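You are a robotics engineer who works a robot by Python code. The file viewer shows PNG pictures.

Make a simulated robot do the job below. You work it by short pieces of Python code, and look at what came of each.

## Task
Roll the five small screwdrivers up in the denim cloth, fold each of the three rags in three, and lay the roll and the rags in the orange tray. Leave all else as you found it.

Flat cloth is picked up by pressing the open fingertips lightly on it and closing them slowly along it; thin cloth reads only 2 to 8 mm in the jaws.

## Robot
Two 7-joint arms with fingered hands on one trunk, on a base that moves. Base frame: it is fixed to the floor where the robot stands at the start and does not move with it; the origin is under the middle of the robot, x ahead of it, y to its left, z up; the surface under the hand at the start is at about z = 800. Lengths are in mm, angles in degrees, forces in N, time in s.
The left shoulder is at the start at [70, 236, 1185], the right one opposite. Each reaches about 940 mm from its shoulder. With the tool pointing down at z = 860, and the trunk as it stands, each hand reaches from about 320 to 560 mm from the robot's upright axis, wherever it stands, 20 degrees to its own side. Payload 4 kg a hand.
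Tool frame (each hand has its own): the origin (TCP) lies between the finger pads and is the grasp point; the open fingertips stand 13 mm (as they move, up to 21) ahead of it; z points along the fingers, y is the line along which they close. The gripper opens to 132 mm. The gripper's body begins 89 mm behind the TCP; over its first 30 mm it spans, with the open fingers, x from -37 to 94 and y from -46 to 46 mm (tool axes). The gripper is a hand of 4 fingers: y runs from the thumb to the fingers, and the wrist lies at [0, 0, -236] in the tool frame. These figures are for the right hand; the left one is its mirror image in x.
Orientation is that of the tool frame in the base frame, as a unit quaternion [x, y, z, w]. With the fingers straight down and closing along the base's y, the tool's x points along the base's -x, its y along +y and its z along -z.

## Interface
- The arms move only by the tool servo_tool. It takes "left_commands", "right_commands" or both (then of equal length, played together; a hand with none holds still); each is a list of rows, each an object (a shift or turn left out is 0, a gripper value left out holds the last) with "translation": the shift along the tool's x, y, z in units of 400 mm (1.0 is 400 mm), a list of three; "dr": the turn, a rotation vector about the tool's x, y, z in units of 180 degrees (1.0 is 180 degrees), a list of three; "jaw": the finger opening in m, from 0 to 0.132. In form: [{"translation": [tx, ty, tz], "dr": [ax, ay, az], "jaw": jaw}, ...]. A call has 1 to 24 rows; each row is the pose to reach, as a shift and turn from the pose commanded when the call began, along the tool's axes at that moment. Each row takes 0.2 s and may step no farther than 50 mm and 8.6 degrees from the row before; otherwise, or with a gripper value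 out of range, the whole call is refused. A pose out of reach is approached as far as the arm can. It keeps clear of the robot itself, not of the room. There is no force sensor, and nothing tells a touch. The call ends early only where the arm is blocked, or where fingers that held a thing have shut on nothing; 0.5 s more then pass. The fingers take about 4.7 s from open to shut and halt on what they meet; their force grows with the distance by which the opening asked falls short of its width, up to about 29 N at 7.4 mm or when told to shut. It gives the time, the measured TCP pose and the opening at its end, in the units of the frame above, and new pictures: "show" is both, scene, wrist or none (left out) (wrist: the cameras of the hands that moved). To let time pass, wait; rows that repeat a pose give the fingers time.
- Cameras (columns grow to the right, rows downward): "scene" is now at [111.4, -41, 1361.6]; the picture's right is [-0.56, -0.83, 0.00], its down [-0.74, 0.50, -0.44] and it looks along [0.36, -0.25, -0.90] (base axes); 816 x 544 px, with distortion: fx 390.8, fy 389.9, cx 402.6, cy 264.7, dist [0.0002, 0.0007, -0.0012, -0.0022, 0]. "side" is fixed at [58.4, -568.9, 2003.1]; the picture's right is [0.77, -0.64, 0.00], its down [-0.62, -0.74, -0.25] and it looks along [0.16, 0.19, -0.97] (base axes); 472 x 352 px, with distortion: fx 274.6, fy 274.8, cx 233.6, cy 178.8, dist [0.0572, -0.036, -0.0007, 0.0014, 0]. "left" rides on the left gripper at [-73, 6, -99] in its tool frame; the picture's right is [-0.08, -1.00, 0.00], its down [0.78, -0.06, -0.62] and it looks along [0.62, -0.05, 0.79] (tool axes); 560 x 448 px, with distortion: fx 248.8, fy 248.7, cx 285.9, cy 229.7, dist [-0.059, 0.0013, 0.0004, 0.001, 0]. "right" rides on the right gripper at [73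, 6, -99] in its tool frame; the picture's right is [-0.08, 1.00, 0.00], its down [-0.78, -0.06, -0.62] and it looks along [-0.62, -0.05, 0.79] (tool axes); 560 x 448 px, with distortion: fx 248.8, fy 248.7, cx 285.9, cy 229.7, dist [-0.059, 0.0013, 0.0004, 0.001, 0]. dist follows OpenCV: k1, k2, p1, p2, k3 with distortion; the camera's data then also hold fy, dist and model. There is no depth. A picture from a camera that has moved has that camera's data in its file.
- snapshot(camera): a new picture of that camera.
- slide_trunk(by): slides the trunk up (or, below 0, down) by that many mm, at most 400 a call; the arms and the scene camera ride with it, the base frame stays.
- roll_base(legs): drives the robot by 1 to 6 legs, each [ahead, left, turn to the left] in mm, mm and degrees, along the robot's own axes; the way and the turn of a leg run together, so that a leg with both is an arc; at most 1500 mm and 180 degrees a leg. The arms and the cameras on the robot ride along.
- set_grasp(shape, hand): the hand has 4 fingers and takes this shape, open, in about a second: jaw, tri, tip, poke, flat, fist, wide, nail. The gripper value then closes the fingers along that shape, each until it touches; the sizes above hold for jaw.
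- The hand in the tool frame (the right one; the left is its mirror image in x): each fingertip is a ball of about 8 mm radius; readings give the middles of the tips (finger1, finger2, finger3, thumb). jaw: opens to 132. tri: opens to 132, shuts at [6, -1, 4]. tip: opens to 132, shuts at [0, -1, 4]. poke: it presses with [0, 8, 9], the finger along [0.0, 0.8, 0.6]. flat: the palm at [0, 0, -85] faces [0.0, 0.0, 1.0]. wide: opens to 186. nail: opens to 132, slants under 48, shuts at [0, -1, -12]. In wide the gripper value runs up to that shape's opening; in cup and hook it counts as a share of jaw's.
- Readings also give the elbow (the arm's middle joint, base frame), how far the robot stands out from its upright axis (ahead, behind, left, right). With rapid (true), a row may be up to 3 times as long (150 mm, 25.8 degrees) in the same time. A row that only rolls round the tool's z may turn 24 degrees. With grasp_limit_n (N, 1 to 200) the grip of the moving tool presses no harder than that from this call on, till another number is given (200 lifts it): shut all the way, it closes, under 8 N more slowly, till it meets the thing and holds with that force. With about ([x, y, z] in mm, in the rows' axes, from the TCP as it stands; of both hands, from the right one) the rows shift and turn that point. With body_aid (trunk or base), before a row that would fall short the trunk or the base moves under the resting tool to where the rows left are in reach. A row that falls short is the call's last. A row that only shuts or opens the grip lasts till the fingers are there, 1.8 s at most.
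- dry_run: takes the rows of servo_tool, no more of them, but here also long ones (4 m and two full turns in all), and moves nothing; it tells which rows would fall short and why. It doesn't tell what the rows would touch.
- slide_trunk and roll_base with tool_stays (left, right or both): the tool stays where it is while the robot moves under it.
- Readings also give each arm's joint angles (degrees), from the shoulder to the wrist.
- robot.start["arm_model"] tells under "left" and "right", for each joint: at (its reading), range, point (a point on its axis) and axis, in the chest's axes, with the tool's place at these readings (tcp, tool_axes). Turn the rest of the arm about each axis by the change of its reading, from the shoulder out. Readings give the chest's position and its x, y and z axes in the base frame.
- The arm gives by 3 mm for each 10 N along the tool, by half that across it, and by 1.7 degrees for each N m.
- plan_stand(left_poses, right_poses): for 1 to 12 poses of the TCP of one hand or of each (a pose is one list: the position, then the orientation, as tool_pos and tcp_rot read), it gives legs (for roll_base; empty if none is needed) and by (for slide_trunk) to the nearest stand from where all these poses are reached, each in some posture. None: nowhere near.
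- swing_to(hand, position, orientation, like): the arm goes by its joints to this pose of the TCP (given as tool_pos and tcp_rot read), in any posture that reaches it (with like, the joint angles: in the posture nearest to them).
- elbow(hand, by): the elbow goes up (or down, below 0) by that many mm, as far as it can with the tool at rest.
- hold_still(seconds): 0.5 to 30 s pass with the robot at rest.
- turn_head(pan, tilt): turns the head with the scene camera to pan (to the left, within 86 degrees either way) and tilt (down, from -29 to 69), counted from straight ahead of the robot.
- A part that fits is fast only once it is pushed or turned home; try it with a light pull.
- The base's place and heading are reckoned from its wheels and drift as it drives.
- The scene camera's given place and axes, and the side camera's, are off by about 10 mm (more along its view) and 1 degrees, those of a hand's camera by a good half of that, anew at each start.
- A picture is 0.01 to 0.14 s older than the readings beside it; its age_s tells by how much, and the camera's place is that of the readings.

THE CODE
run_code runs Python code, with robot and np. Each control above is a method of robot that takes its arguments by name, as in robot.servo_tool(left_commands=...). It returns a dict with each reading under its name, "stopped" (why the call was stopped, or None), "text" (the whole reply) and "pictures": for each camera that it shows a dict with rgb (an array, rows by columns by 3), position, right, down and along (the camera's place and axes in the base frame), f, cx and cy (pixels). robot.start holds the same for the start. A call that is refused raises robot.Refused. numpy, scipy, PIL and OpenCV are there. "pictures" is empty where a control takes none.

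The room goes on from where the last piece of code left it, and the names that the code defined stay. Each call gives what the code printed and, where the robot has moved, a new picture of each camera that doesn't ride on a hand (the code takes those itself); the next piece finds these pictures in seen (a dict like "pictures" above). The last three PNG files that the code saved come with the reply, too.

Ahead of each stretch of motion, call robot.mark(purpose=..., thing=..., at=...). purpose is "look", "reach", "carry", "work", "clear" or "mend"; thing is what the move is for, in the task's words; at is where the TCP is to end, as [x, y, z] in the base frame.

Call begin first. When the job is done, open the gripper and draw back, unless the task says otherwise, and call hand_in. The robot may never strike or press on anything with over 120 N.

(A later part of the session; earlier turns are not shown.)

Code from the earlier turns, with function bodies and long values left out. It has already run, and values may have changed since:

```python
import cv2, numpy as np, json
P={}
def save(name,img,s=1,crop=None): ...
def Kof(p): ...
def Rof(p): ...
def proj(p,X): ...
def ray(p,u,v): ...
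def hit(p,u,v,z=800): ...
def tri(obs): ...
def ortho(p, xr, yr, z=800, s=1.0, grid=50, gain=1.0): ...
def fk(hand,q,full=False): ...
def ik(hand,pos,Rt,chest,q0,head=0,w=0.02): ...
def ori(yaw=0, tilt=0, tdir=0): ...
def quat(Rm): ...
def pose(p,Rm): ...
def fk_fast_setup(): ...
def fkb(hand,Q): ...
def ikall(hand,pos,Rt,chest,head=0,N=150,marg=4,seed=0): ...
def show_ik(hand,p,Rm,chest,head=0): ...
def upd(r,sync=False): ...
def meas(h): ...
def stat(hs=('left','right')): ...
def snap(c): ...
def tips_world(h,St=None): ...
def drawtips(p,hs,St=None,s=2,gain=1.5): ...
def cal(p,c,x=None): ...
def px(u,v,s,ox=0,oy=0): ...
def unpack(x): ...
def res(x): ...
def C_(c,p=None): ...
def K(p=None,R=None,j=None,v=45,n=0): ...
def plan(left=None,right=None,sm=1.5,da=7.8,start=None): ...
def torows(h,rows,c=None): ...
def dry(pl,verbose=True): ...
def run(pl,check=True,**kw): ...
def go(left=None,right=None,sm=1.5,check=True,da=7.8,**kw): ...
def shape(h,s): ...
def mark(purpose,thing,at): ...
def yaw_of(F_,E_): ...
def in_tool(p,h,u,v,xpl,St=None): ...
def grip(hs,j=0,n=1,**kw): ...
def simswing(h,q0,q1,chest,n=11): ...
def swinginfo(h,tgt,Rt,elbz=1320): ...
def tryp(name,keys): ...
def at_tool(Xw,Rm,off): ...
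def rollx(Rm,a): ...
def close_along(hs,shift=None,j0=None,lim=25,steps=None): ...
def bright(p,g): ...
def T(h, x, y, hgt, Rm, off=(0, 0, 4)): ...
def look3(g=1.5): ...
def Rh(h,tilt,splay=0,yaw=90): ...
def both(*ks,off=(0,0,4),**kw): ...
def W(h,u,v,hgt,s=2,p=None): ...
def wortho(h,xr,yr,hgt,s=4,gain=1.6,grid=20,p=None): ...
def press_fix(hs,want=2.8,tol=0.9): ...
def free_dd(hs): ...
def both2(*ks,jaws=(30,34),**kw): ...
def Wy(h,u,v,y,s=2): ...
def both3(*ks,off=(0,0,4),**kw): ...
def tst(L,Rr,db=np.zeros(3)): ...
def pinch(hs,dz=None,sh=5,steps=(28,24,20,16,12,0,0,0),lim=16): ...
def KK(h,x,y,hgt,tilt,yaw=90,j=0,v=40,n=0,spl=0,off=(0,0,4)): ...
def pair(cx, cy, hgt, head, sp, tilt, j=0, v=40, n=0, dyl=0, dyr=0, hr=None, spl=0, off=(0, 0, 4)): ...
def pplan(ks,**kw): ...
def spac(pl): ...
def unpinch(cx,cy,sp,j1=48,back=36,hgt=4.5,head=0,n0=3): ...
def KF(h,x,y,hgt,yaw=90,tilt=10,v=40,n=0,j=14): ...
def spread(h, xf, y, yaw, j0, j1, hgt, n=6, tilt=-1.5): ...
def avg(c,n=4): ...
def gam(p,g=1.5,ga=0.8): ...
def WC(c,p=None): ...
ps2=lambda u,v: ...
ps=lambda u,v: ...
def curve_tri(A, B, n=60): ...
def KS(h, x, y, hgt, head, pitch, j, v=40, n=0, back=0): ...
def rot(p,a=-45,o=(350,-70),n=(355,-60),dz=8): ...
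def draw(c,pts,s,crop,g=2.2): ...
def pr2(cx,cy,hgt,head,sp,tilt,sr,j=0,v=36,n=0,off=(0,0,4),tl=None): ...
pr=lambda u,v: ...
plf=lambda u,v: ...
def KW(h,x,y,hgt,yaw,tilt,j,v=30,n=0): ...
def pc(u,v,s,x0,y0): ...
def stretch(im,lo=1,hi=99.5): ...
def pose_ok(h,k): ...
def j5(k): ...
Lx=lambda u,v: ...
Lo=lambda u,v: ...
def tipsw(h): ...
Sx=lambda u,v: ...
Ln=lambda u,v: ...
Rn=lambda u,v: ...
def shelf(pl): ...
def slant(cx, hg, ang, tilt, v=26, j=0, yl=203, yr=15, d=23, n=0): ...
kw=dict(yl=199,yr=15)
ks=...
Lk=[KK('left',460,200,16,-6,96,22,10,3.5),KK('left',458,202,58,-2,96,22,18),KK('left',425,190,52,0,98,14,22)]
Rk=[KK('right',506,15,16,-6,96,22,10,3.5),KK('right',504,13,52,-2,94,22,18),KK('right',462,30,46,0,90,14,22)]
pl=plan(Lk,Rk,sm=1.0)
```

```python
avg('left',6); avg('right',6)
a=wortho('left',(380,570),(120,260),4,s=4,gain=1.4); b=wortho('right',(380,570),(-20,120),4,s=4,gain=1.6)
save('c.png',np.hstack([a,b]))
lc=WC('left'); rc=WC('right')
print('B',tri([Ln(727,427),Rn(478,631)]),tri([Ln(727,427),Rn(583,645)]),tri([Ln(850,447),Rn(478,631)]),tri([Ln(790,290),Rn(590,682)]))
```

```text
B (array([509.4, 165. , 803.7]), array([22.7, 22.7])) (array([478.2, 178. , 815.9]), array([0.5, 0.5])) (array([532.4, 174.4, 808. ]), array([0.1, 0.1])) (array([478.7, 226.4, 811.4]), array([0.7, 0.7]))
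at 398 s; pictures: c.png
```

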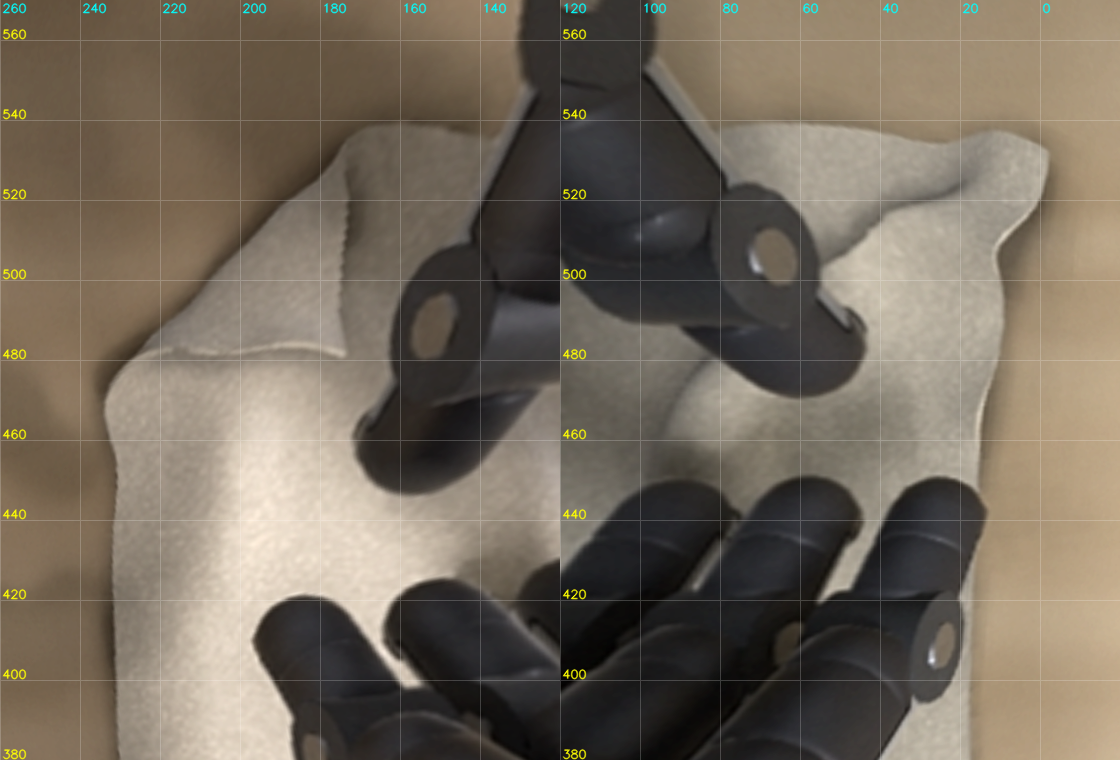

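```python
yaw=133; d=np.array([np.cos(np.radians(yaw-90)),np.sin(np.radians(yaw-90))]); F=np.array([438.,141])
Lk=[KK('left',*(F+d*15+[-8,8]),34,-1,yaw-8,14,20),KK('left',*(F+d*15),15,-1.5,yaw,14,14),KK('left',*(F+d*15),4.2,-1.5,yaw,14,8)]
Rk=[KK('right',445,8,48,0,90,44,20),KK('right',436,0,45,-3.5,90,44,14),KK('right',436,0,45,-3.5,90,44,14)]
pl=plan(Lk,Rk,sm=1.0); print(len(pl['left']),spac(pl),dry(pl))
mark('reach','beige rag: turned-over corner',[449,151,808])
try: run(pl)
except RuntimeError as e: print(e)
stat(); look3(1.3); print(tipsw('left').round())
```

```text
8 [162, 158, 155, 152, 152, 154, 156, 157] True
left pos [457.8 146.7 816.8] d [ 1.1 -1.3  1.8] dang 0.2 open 13.3 q [  90.   10. -115.   68.  -67.   10.   13.] elb [ 273.  341. 1237.]
right pos [435.6   2.  850.7] d [-0.6 -1.5  0.7] dang 0.2 open 43.3 q [  96.   11. -118.   75.  -67.   16.  -24.] elb [ 276. -201. 1271.]
t 400.3 stopped None base [-143.8, 66.3, 0.2] chest [-136.8, 68.5, 1246.7]
[[423. 156. 810.]
 [438. 139. 808.]
 [455. 123. 810.]
 [461. 161. 811.]]
at 400 s; pictures: scene, side, a.png, b.png
```

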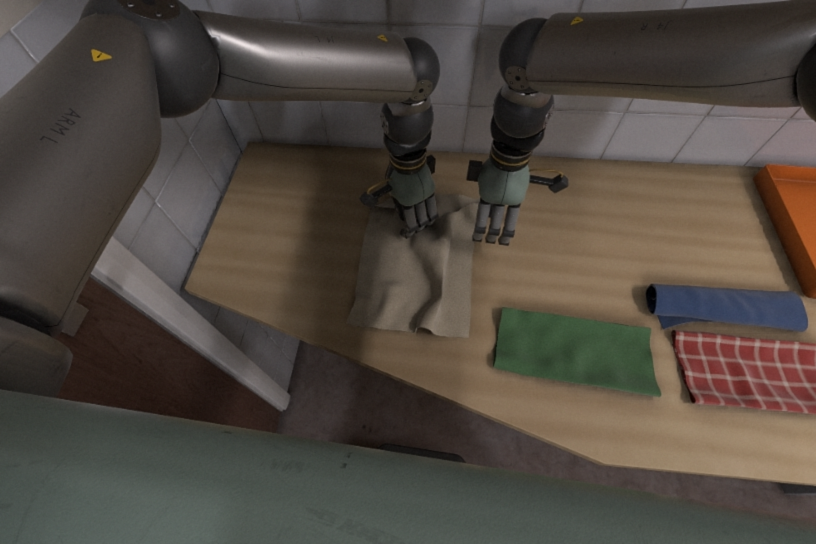

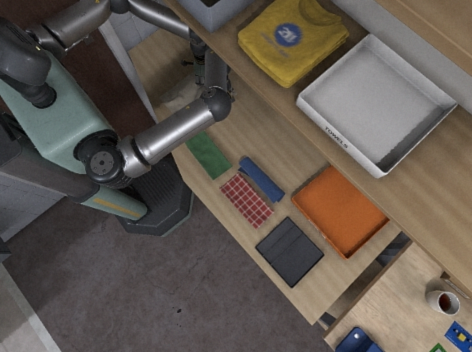

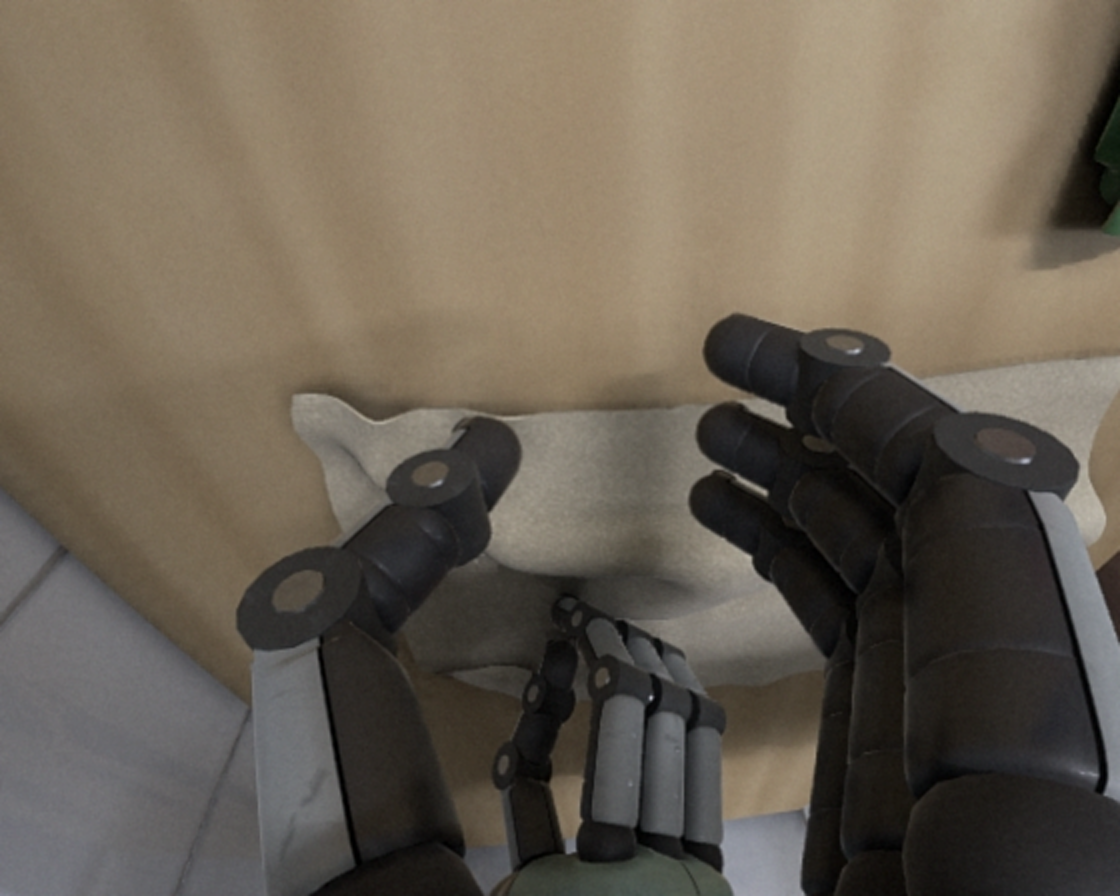

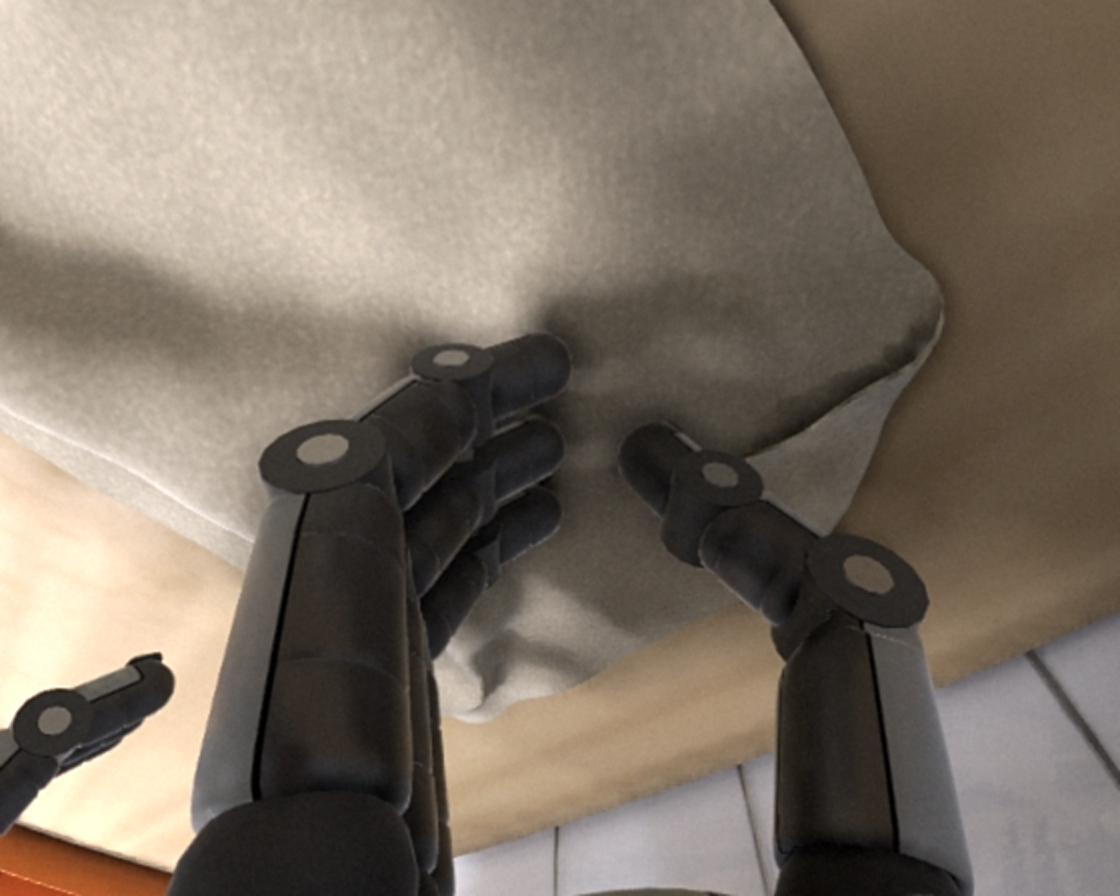

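```python
ks=[]
for j in np.linspace(14,74,11)[1:]:
    ks.append(KK('left',*(F+d*(j/2+8)),3.8,-1.5,yaw,j,30,1))
mark('work','beige rag: roll the corner out',[471,172,808])
try: go(left=ks,sm=0.7)
except RuntimeError as e: print(e)
stat(); look3(1.3); print(tipsw('left').round())
```

```text
left pos [479.1 166.5 815.7] d [ 0.4 -2.   1.1] dang 0.3 open 76.8 q [  90.   10. -116.   63.  -66.   13.    8.] elb [ 274.  340. 1235.]
right pos [435.9   1.8 850.4] d [-0.3 -1.7  0.4] dang 0.1 open 43.3 q [  96.   10. -118.   75.  -67.   16.  -24.] elb [ 276. -201. 1271.]
t 403.1 stopped None base [-143.8, 66.3, 0.2] chest [-136.6, 68.3, 1246.6]
[[422. 156. 809.]
 [439. 139. 809.]
 [453. 122. 808.]
 [509. 204. 808.]]
at 403 s; pictures: scene, side, a.png, b.png
```

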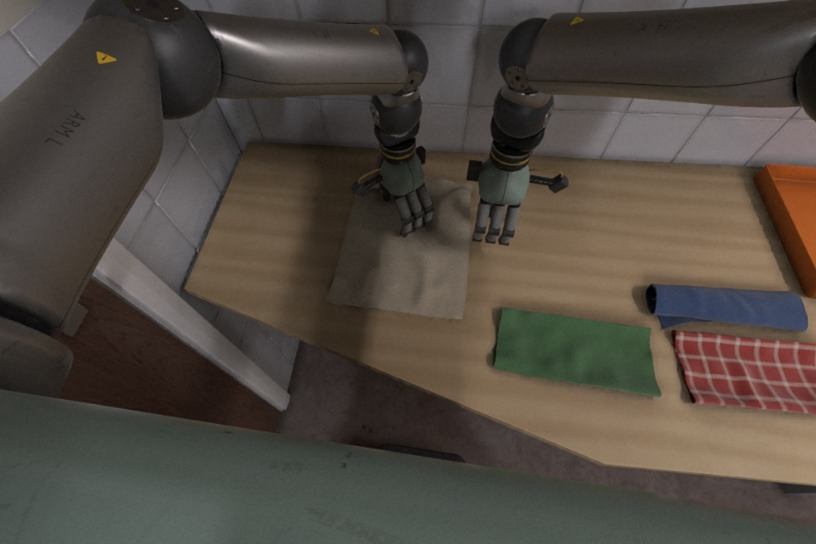

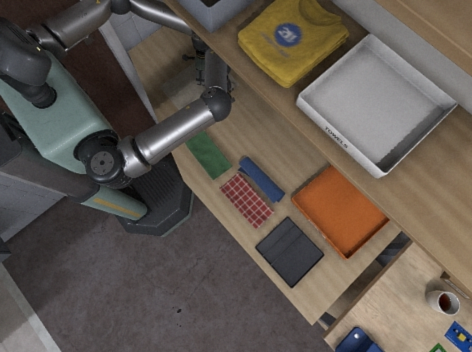

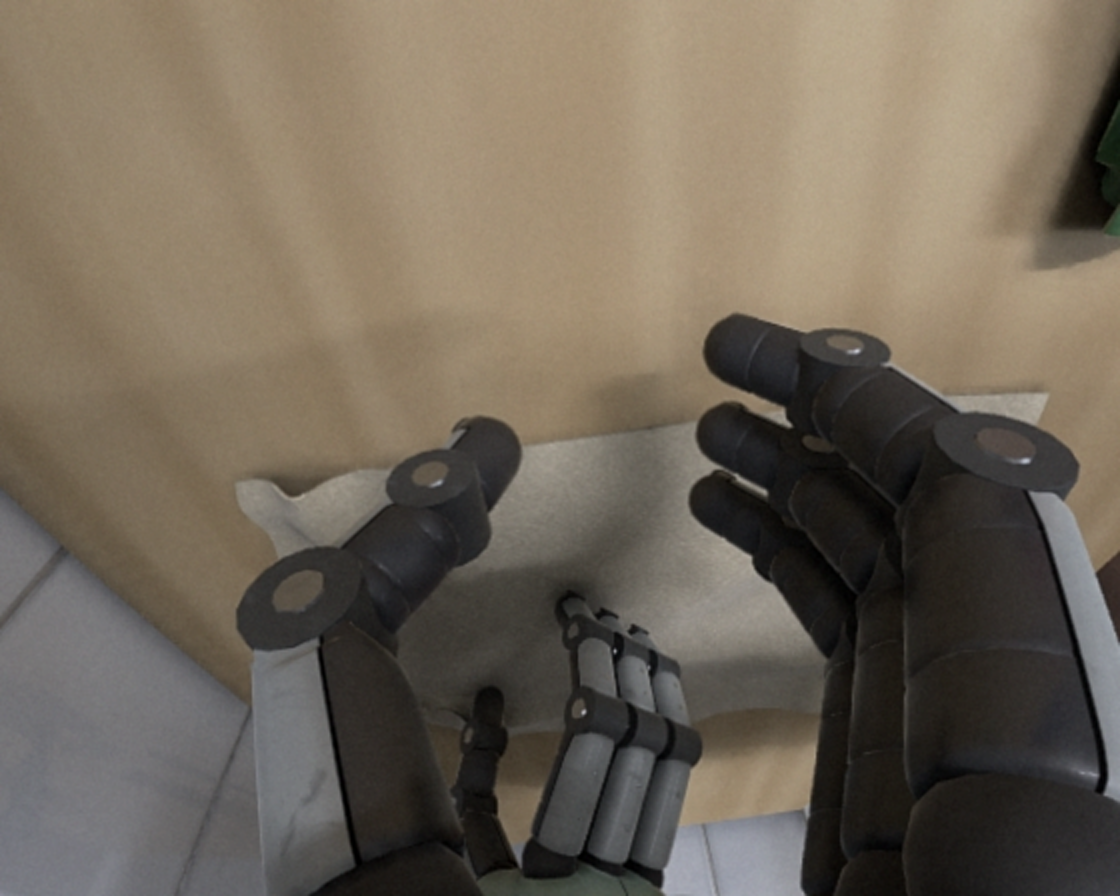

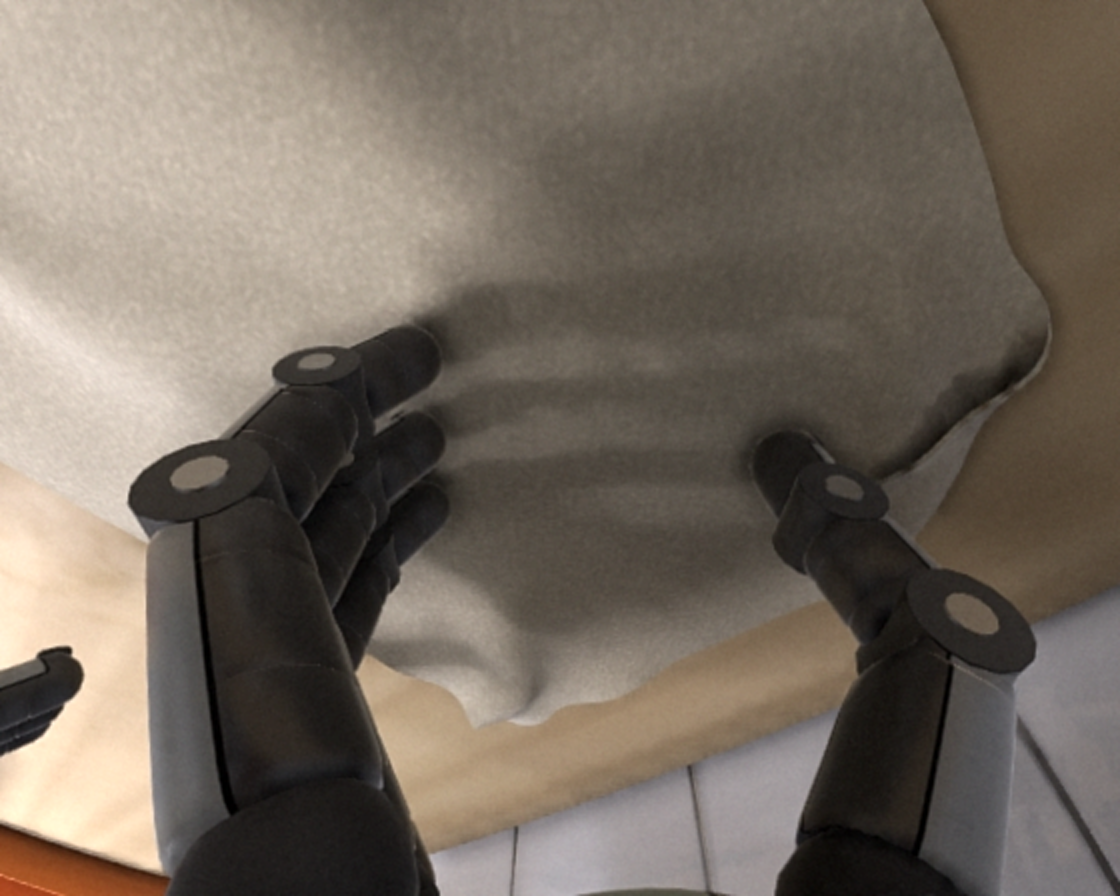

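```python
ks=[KW('left',*F,3.0,yaw,1.3,74,10,1)]
for j in np.linspace(74,132,11)[1:]:
    ks.append(KW('left',*F,3.0,yaw,1.0,j,30,1))
mark('work','beige rag: roll the corner out',[492,191,808])
try: go(left=ks,sm=0.7)
except RuntimeError as e: print(e)
stat(); look3(1.3); print(tipsw('left').round())
```

```text
left pos [500.1 185.9 816.1] d [ 0.4 -2.2  0. ] dang 0.2 open 120.8 q [  90.   10. -118.   59.  -66.   13.    5.] elb [ 274.  337. 1235.]
right pos [435.9   1.9 850.3] d [-0.3 -1.6  0.3] dang 0.1 open 43.3 q [  96.   10. -118.   75.  -67.   16.  -24.] elb [ 276. -201. 1271.]
t 406.0 stopped None base [-143.8, 66.3, 0.2] chest [-136.2, 68.3, 1246.6]
[[422. 157. 808.]
 [437. 137. 808.]
 [452. 120. 809.]
 [544. 236. 810.]]
at 406 s; pictures: scene, side, a.png, b.png
```

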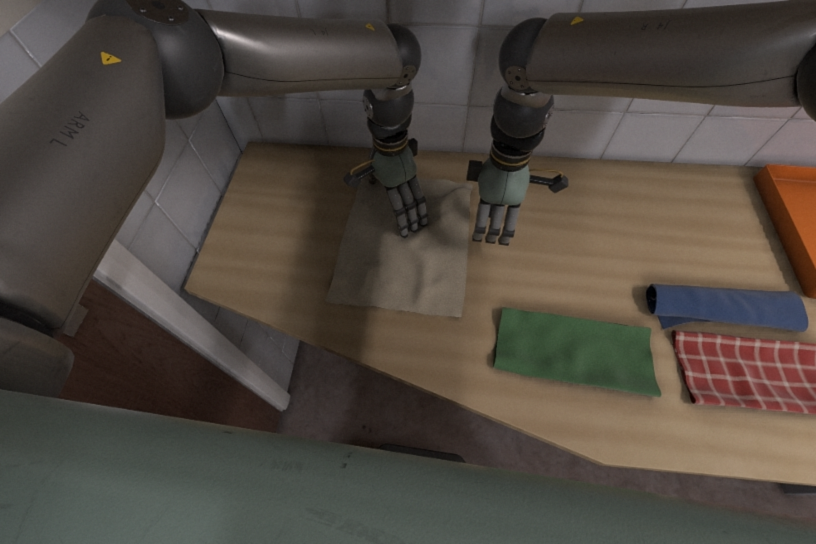

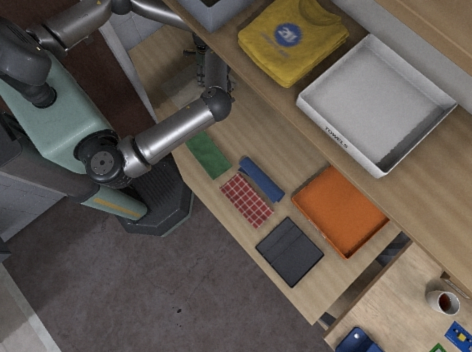

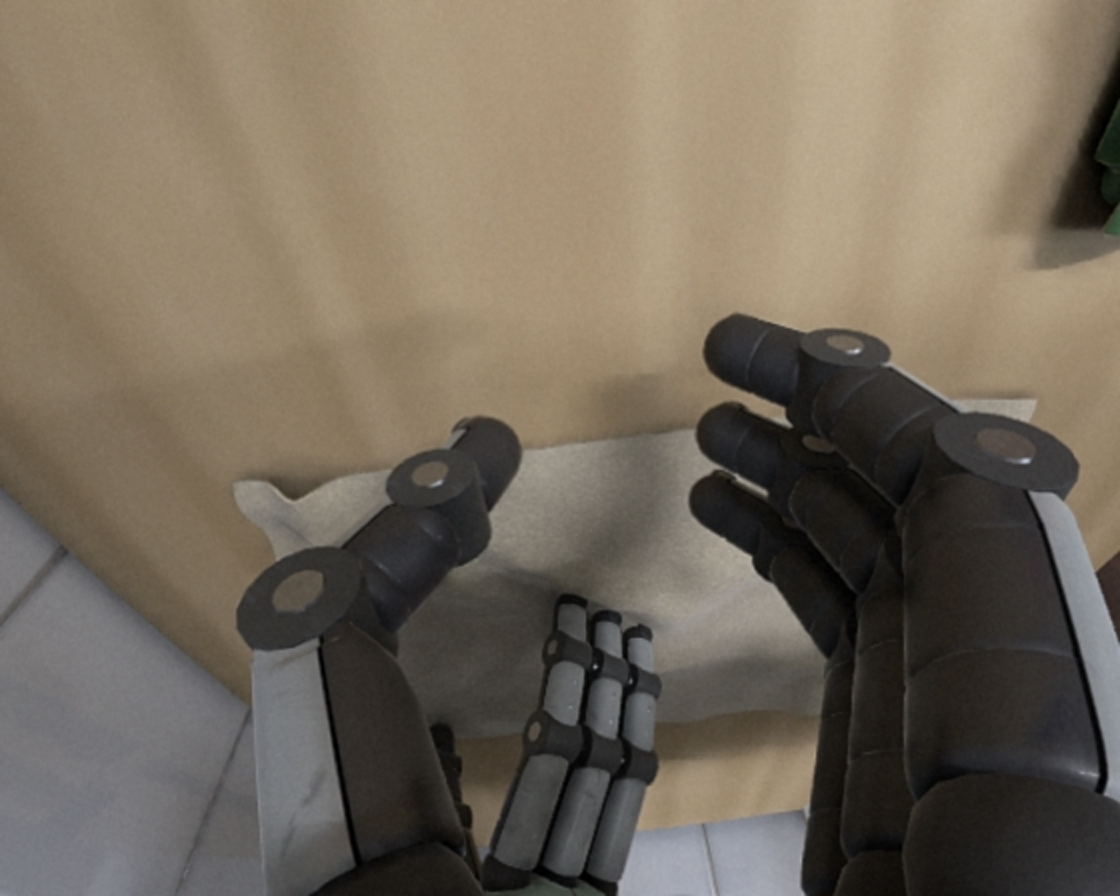

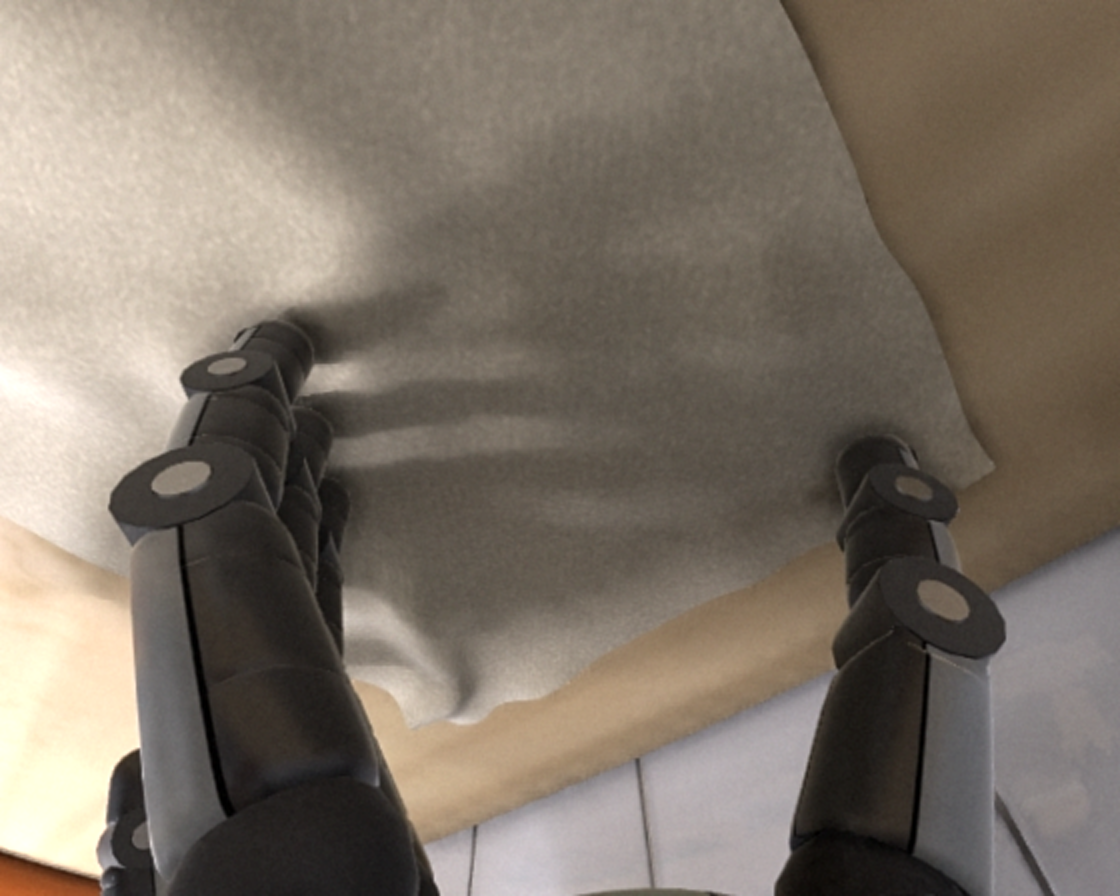

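```python
avg('left',4); avg('right',4); avg('scene',6)
save('c.png',ortho(C_('scene'),(200,640),(-60,340),z=806,s=2.2,gain=2.2))
a=wortho('left',(400,640),(160,320),3,s=3.5,gain=1.4); b=wortho('right',(400,640),(0,160),3,s=3.5,gain=1.6)
save('a.png',np.hstack([a,b]))
```

```text
at 406 s; pictures: c.png, a.png
```

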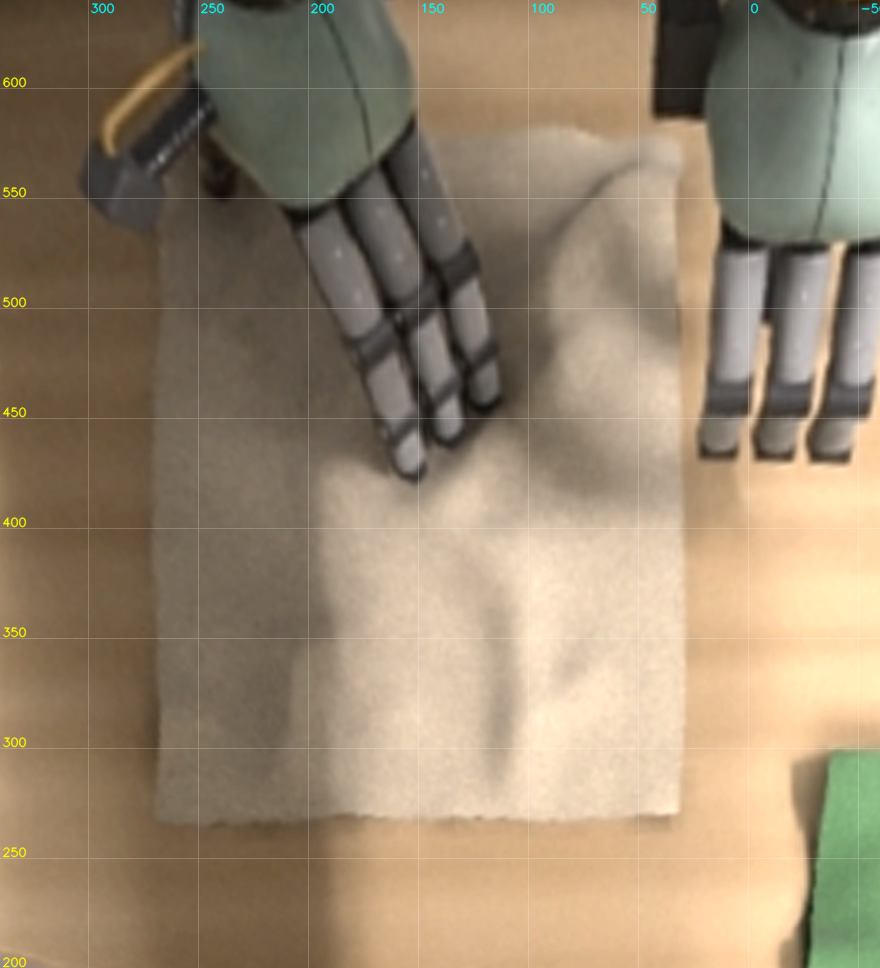

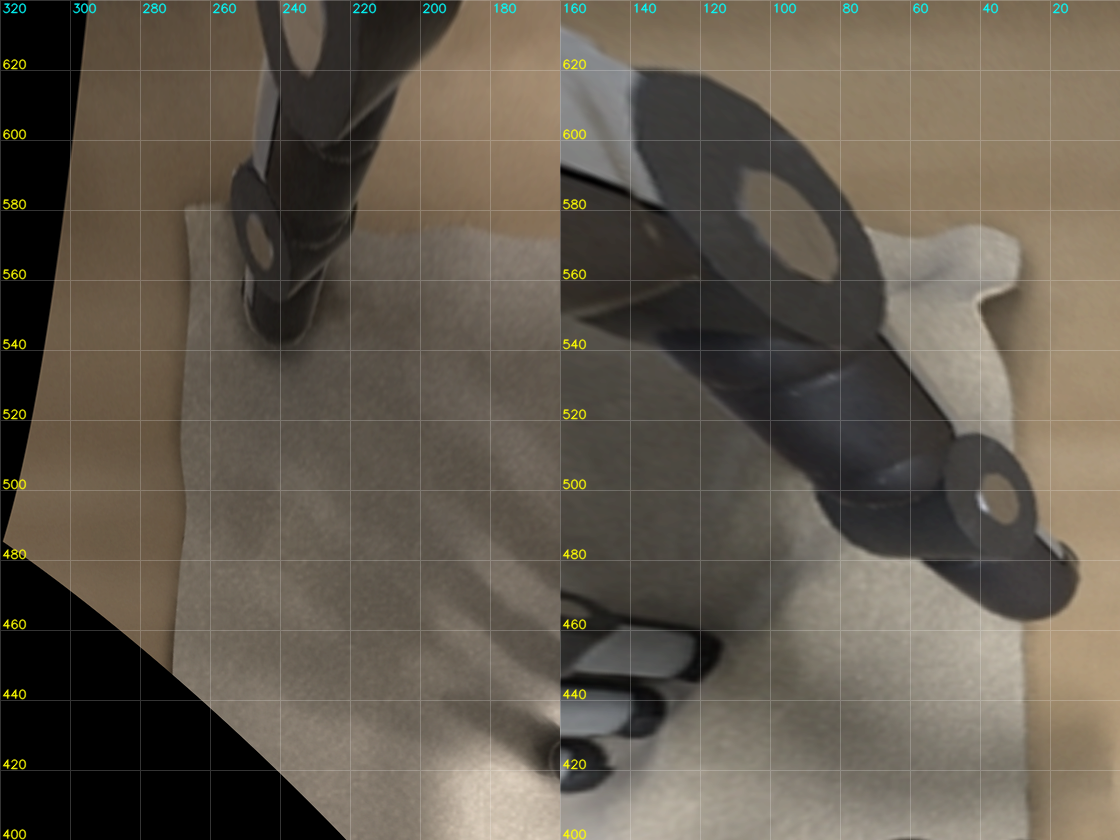

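```python
Lp=np.array([473.,235]); Rp=np.array([473.,65])
Lk=[KK('left',492,193,20,0,130,44,14),KK('left',475,233,26,-3.5,90,44,20,11),KK('left',*Lp,15,-3.5,90,44,14),KK('left',*Lp,2.0,-3.5,90,44,7)]
Rk=[KK('right',440,5,45,-3.5,90,44,14),KK('right',472,62,28,-3.5,90,44,20,11),KK('right',*Rp,15,-3.5,90,44,14),KK('right',*Rp,3.5,-3.5,90,44,7)]
pl=plan(Lk,Rk,sm=1.2); print(len(pl['left']),spac(pl),dry(pl))
mark('reach','beige rag: far third line',[473,150,808])
try: run(pl)
except RuntimeError as e: print(e)
stat(); look3(1.3); print(tipsw('left').round(),tipsw('right').round())
```

```text
17 [200, 196, 193, 190, 188, 185, 183, 181, 179, 177, 175, 173, 171, 170, 170, 170, 170] True
left pos [482.6 230.4 817. ] d [ 1.7 -1.3  4.2] dang 0.9 open 44.8 q [  95.   14. -126.   65.  -61.   20.  -36.] elb [ 270.  365. 1256.]
right pos [475.3  67.7 813.6] d [ 2.1 -0.8  5.1] dang 0.7 open 43.3 q [  90.   -6. -123.   48.  -65.   23.  -30.] elb [ 271.  -99. 1228.]
t 410.1 stopped None base [-143.8, 66.3, 0.2] chest [-138.5, 69.0, 1246.5]
[[444. 256. 811.]
 [444. 233. 811.]
 [444. 211. 811.]
 [506. 233. 810.]] [[445.  42. 813.]
 [445.  64. 813.]
 [445.  87. 813.]
 [505.  64. 812.]]
at 410 s; pictures: scene, side, a.png, b.png
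```

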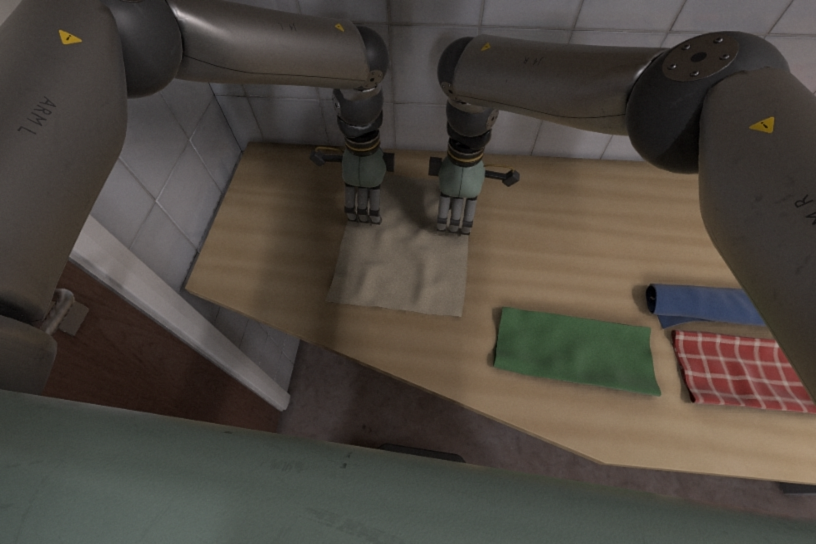

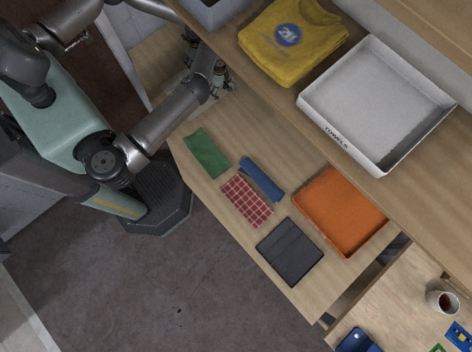

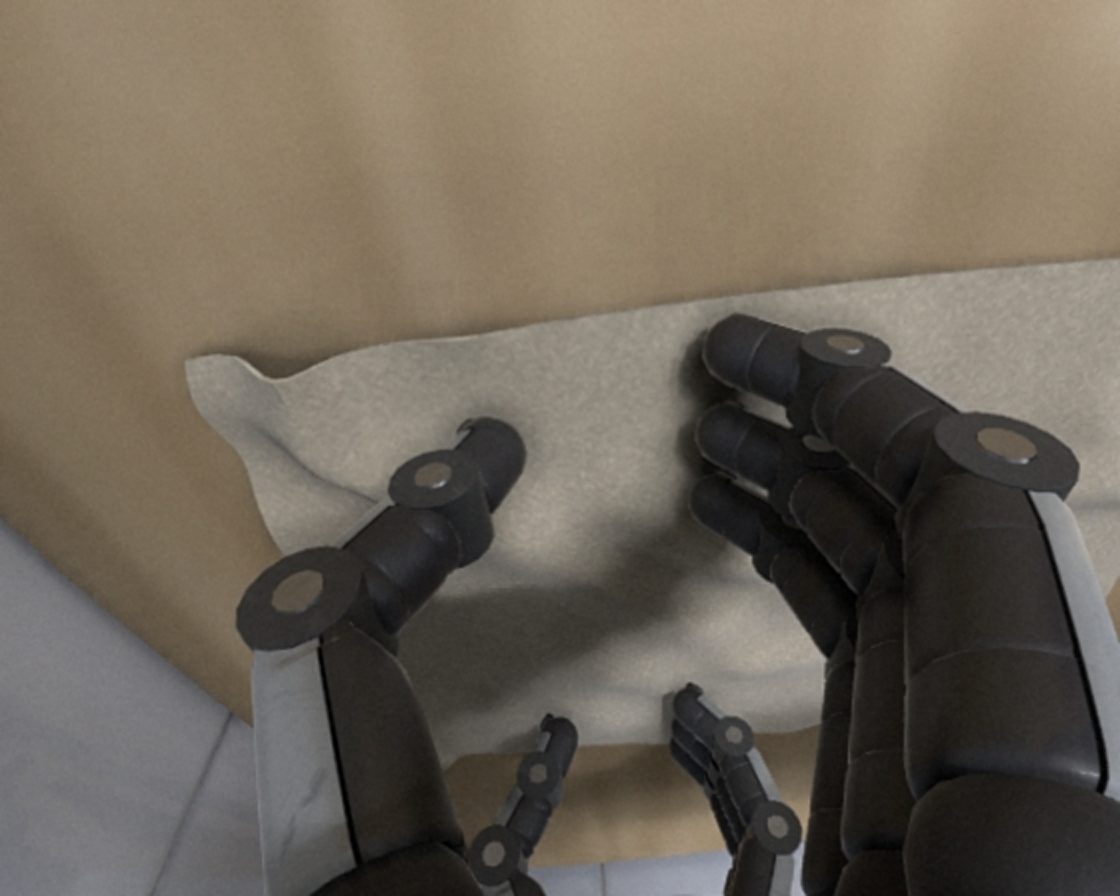

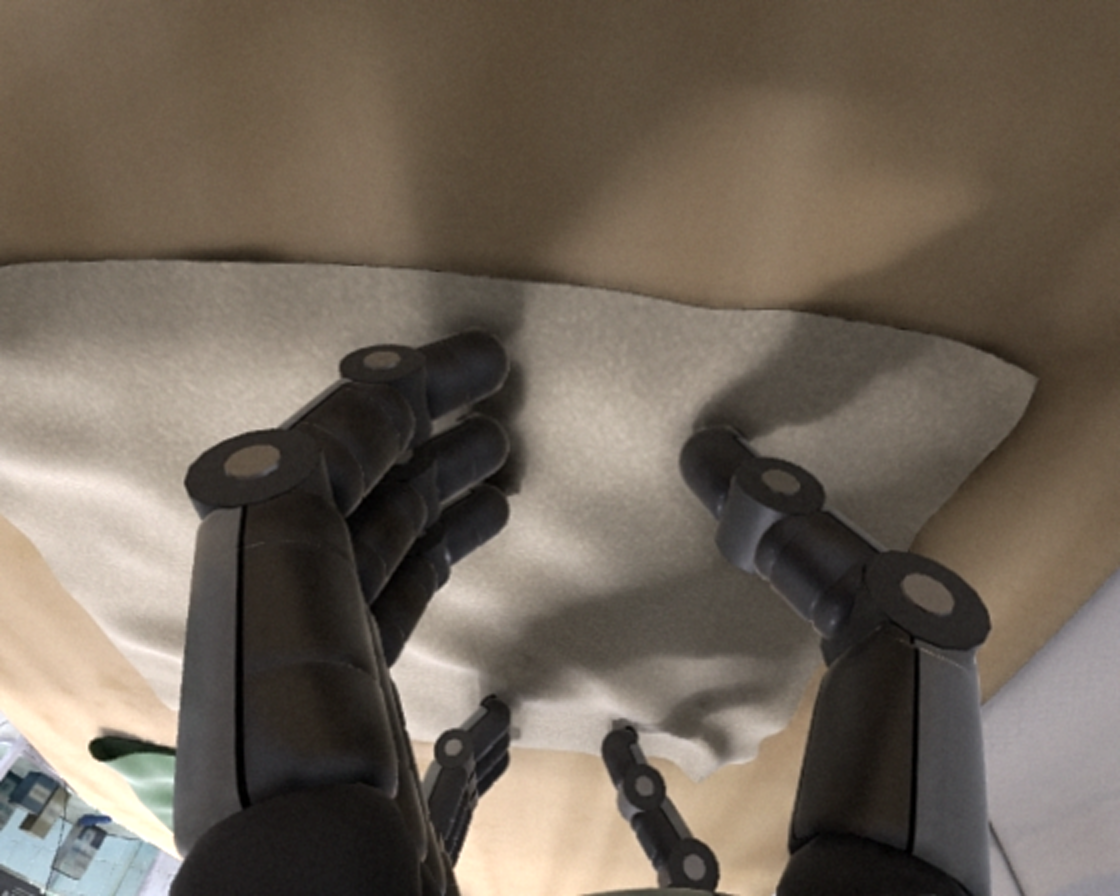

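```python
mark('work','beige rag: pinch the third line',[473,150,808])
try:
    pinch(['left','right'],dz={'left':0.7,'right':1.2},sh=0,steps=(40,36,32,28,24,20,16,12,0,0,0),lim=14)
except RuntimeError as e: print(e)
stat(); look3(1.3)
sp0=170
ks=[pair(472,150,30,0,sp0+0.5,-1,0,14),pair(430,135,115,0,sp0+2,10,0,26),pair(360,118,190,0,sp0+3,17,0,30),pair(315,112,226,0,sp0+3,15,0,26)]
pl=pplan(ks,sm=1.5); print(len(pl['left']),spac(pl),shelf(pl),dry(pl))
```

```text
left pos [481.5 230.1 815.1] d [ 0.6 -1.6  1.6] dang 0.3 open 5.7 q [  95.   14. -127.   64.  -61.   21.  -36.] elb [ 270.  363. 1255.]
right pos [473.7  67.4 811.5] d [ 0.5 -1.1  1.8] dang 0.1 open 6.8 q [  90.   -7. -123.   48.  -66.   24.  -31.] elb [ 271.  -99. 1227.]
t 414.5 stopped None base [-143.8, 66.3, 0.2] chest [-136.6, 69.0, 1246.1]
13 [170, 170, 170, 171, 171, 172, 172, 172, 172, 173, 173, 173, 173] {'left': 15, 'right': 24} True
at 415 s; pictures: scene, side, a.png, b.png
```

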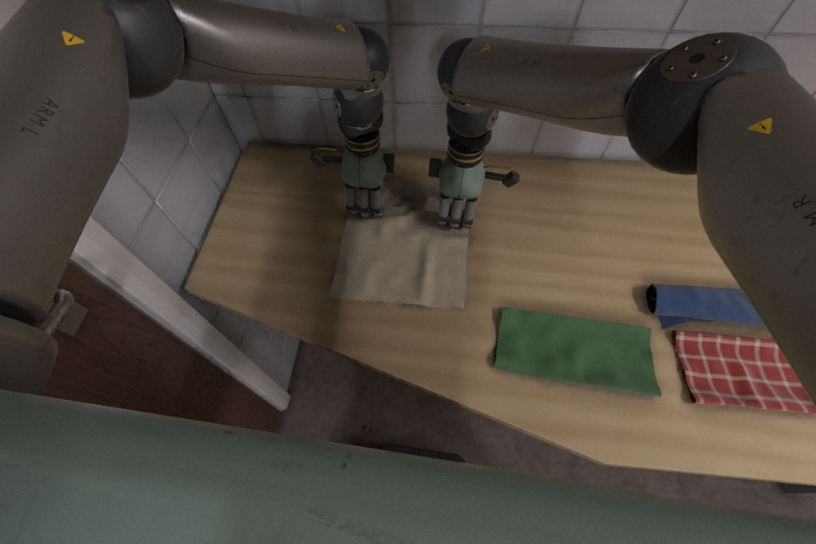

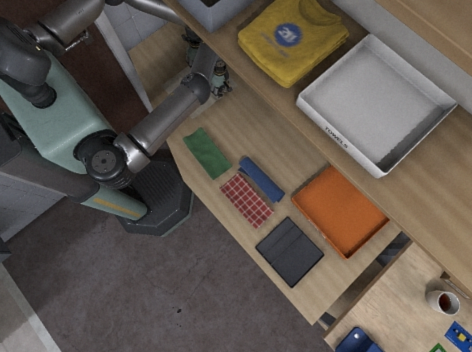

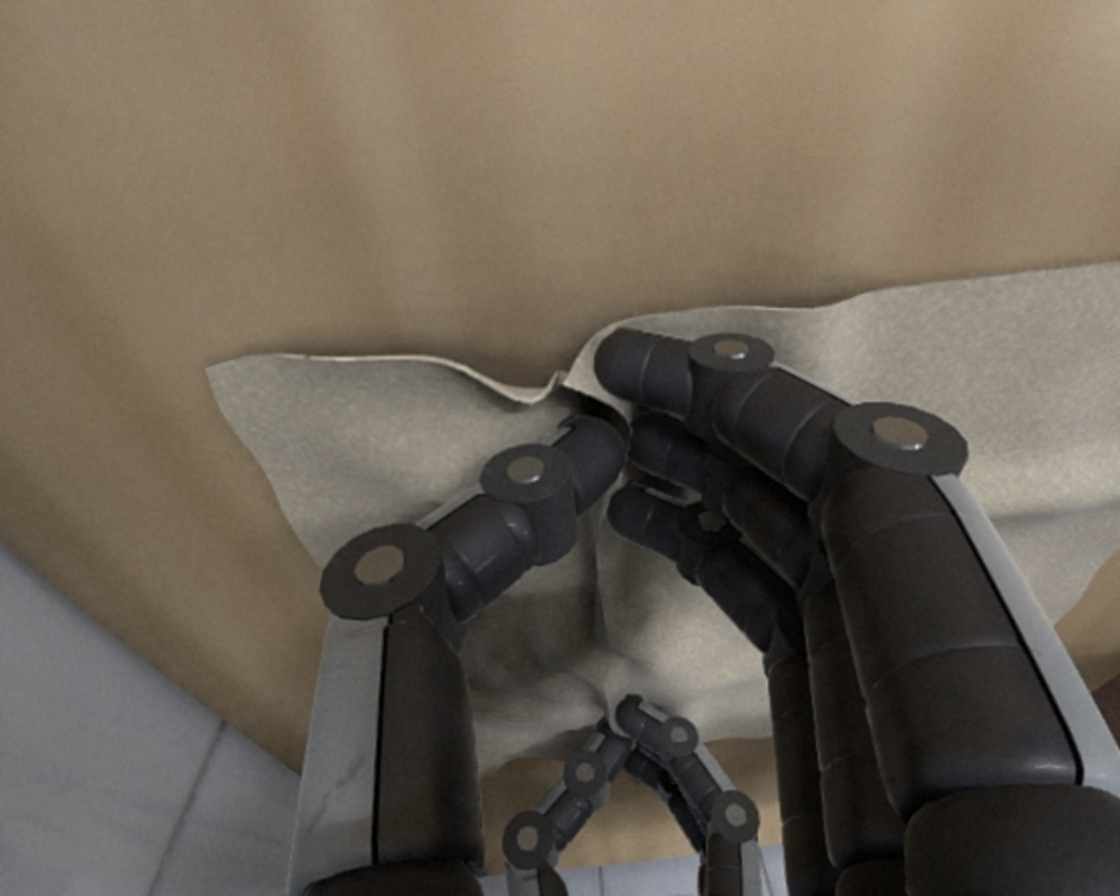

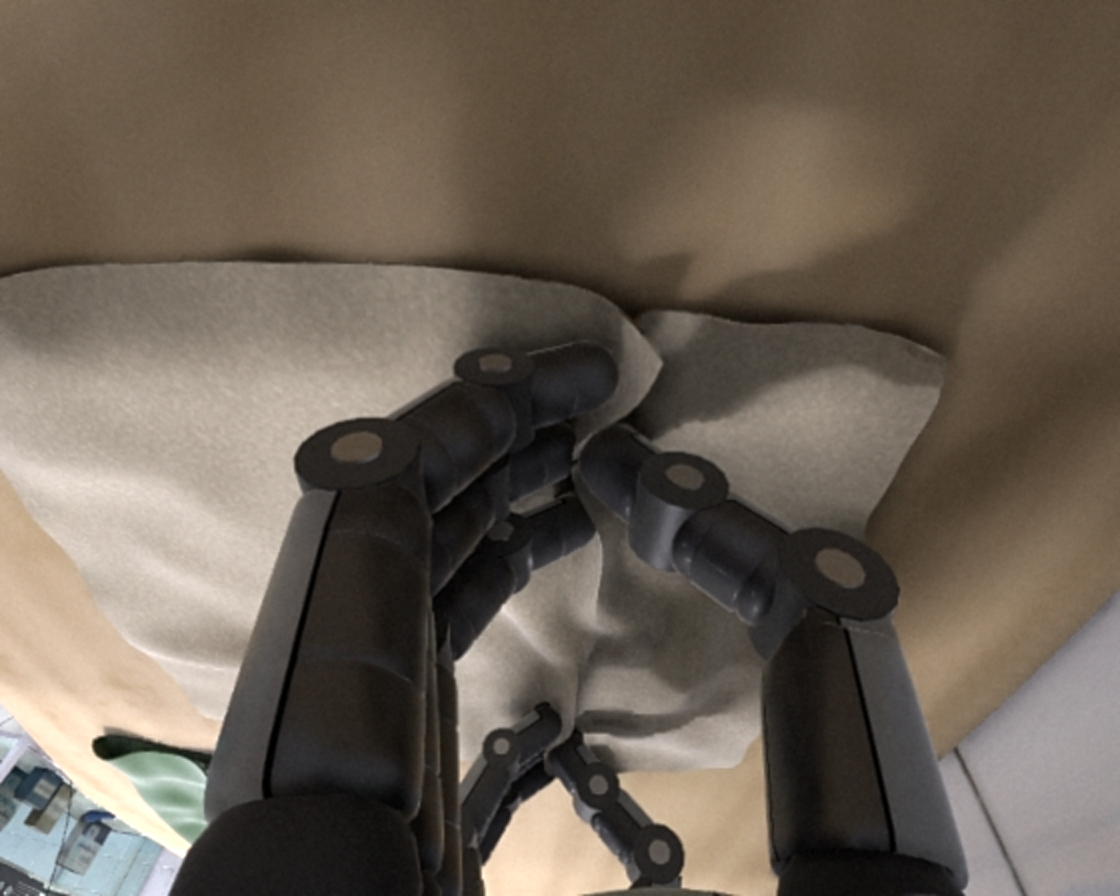

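```python
ks=[pair(472,150,30,0,sp0+0.5,-1,0,14),pair(430,135,115,0,sp0+2,11,0,26),pair(360,118,190,0,sp0+3,20,0,30),pair(315,112,226,0,sp0+3,17,0,26)]
pl=pplan(ks,sm=1.5); print(len(pl['left']),shelf(pl))
mark('work','beige rag: lift it by the third line',[315,112,1030])
try: run(pl)
except RuntimeError as e: print(e)
stat(); look3(1.3)
save('c.png',bright(P['scene'],2.2),4,crop=(310,130,560,330))
```

```text
13 {'left': 25, 'right': 34}
left pos [ 321.5  193.9 1036.5] d [-0.  -1.3 -0.1] dang 0.1 open 1.9 q [ 126.   31. -112.  131.  -70.    5.    7.] elb [ 185.  461. 1421.]
right pos [ 313.3   26.8 1031.2] d [-0.5 -2.2  0.4] dang 0.2 open 0.8 q [ 124.   18. -108.  125.  -70.    6.   16.] elb [ 218. -241. 1428.]
t 417.6 stopped None base [-143.8, 66.3, 0.2] chest [-138.1, 69.0, 1246.0]
at 420 s; pictures: scene, side, a.png, b.png, c.png
```

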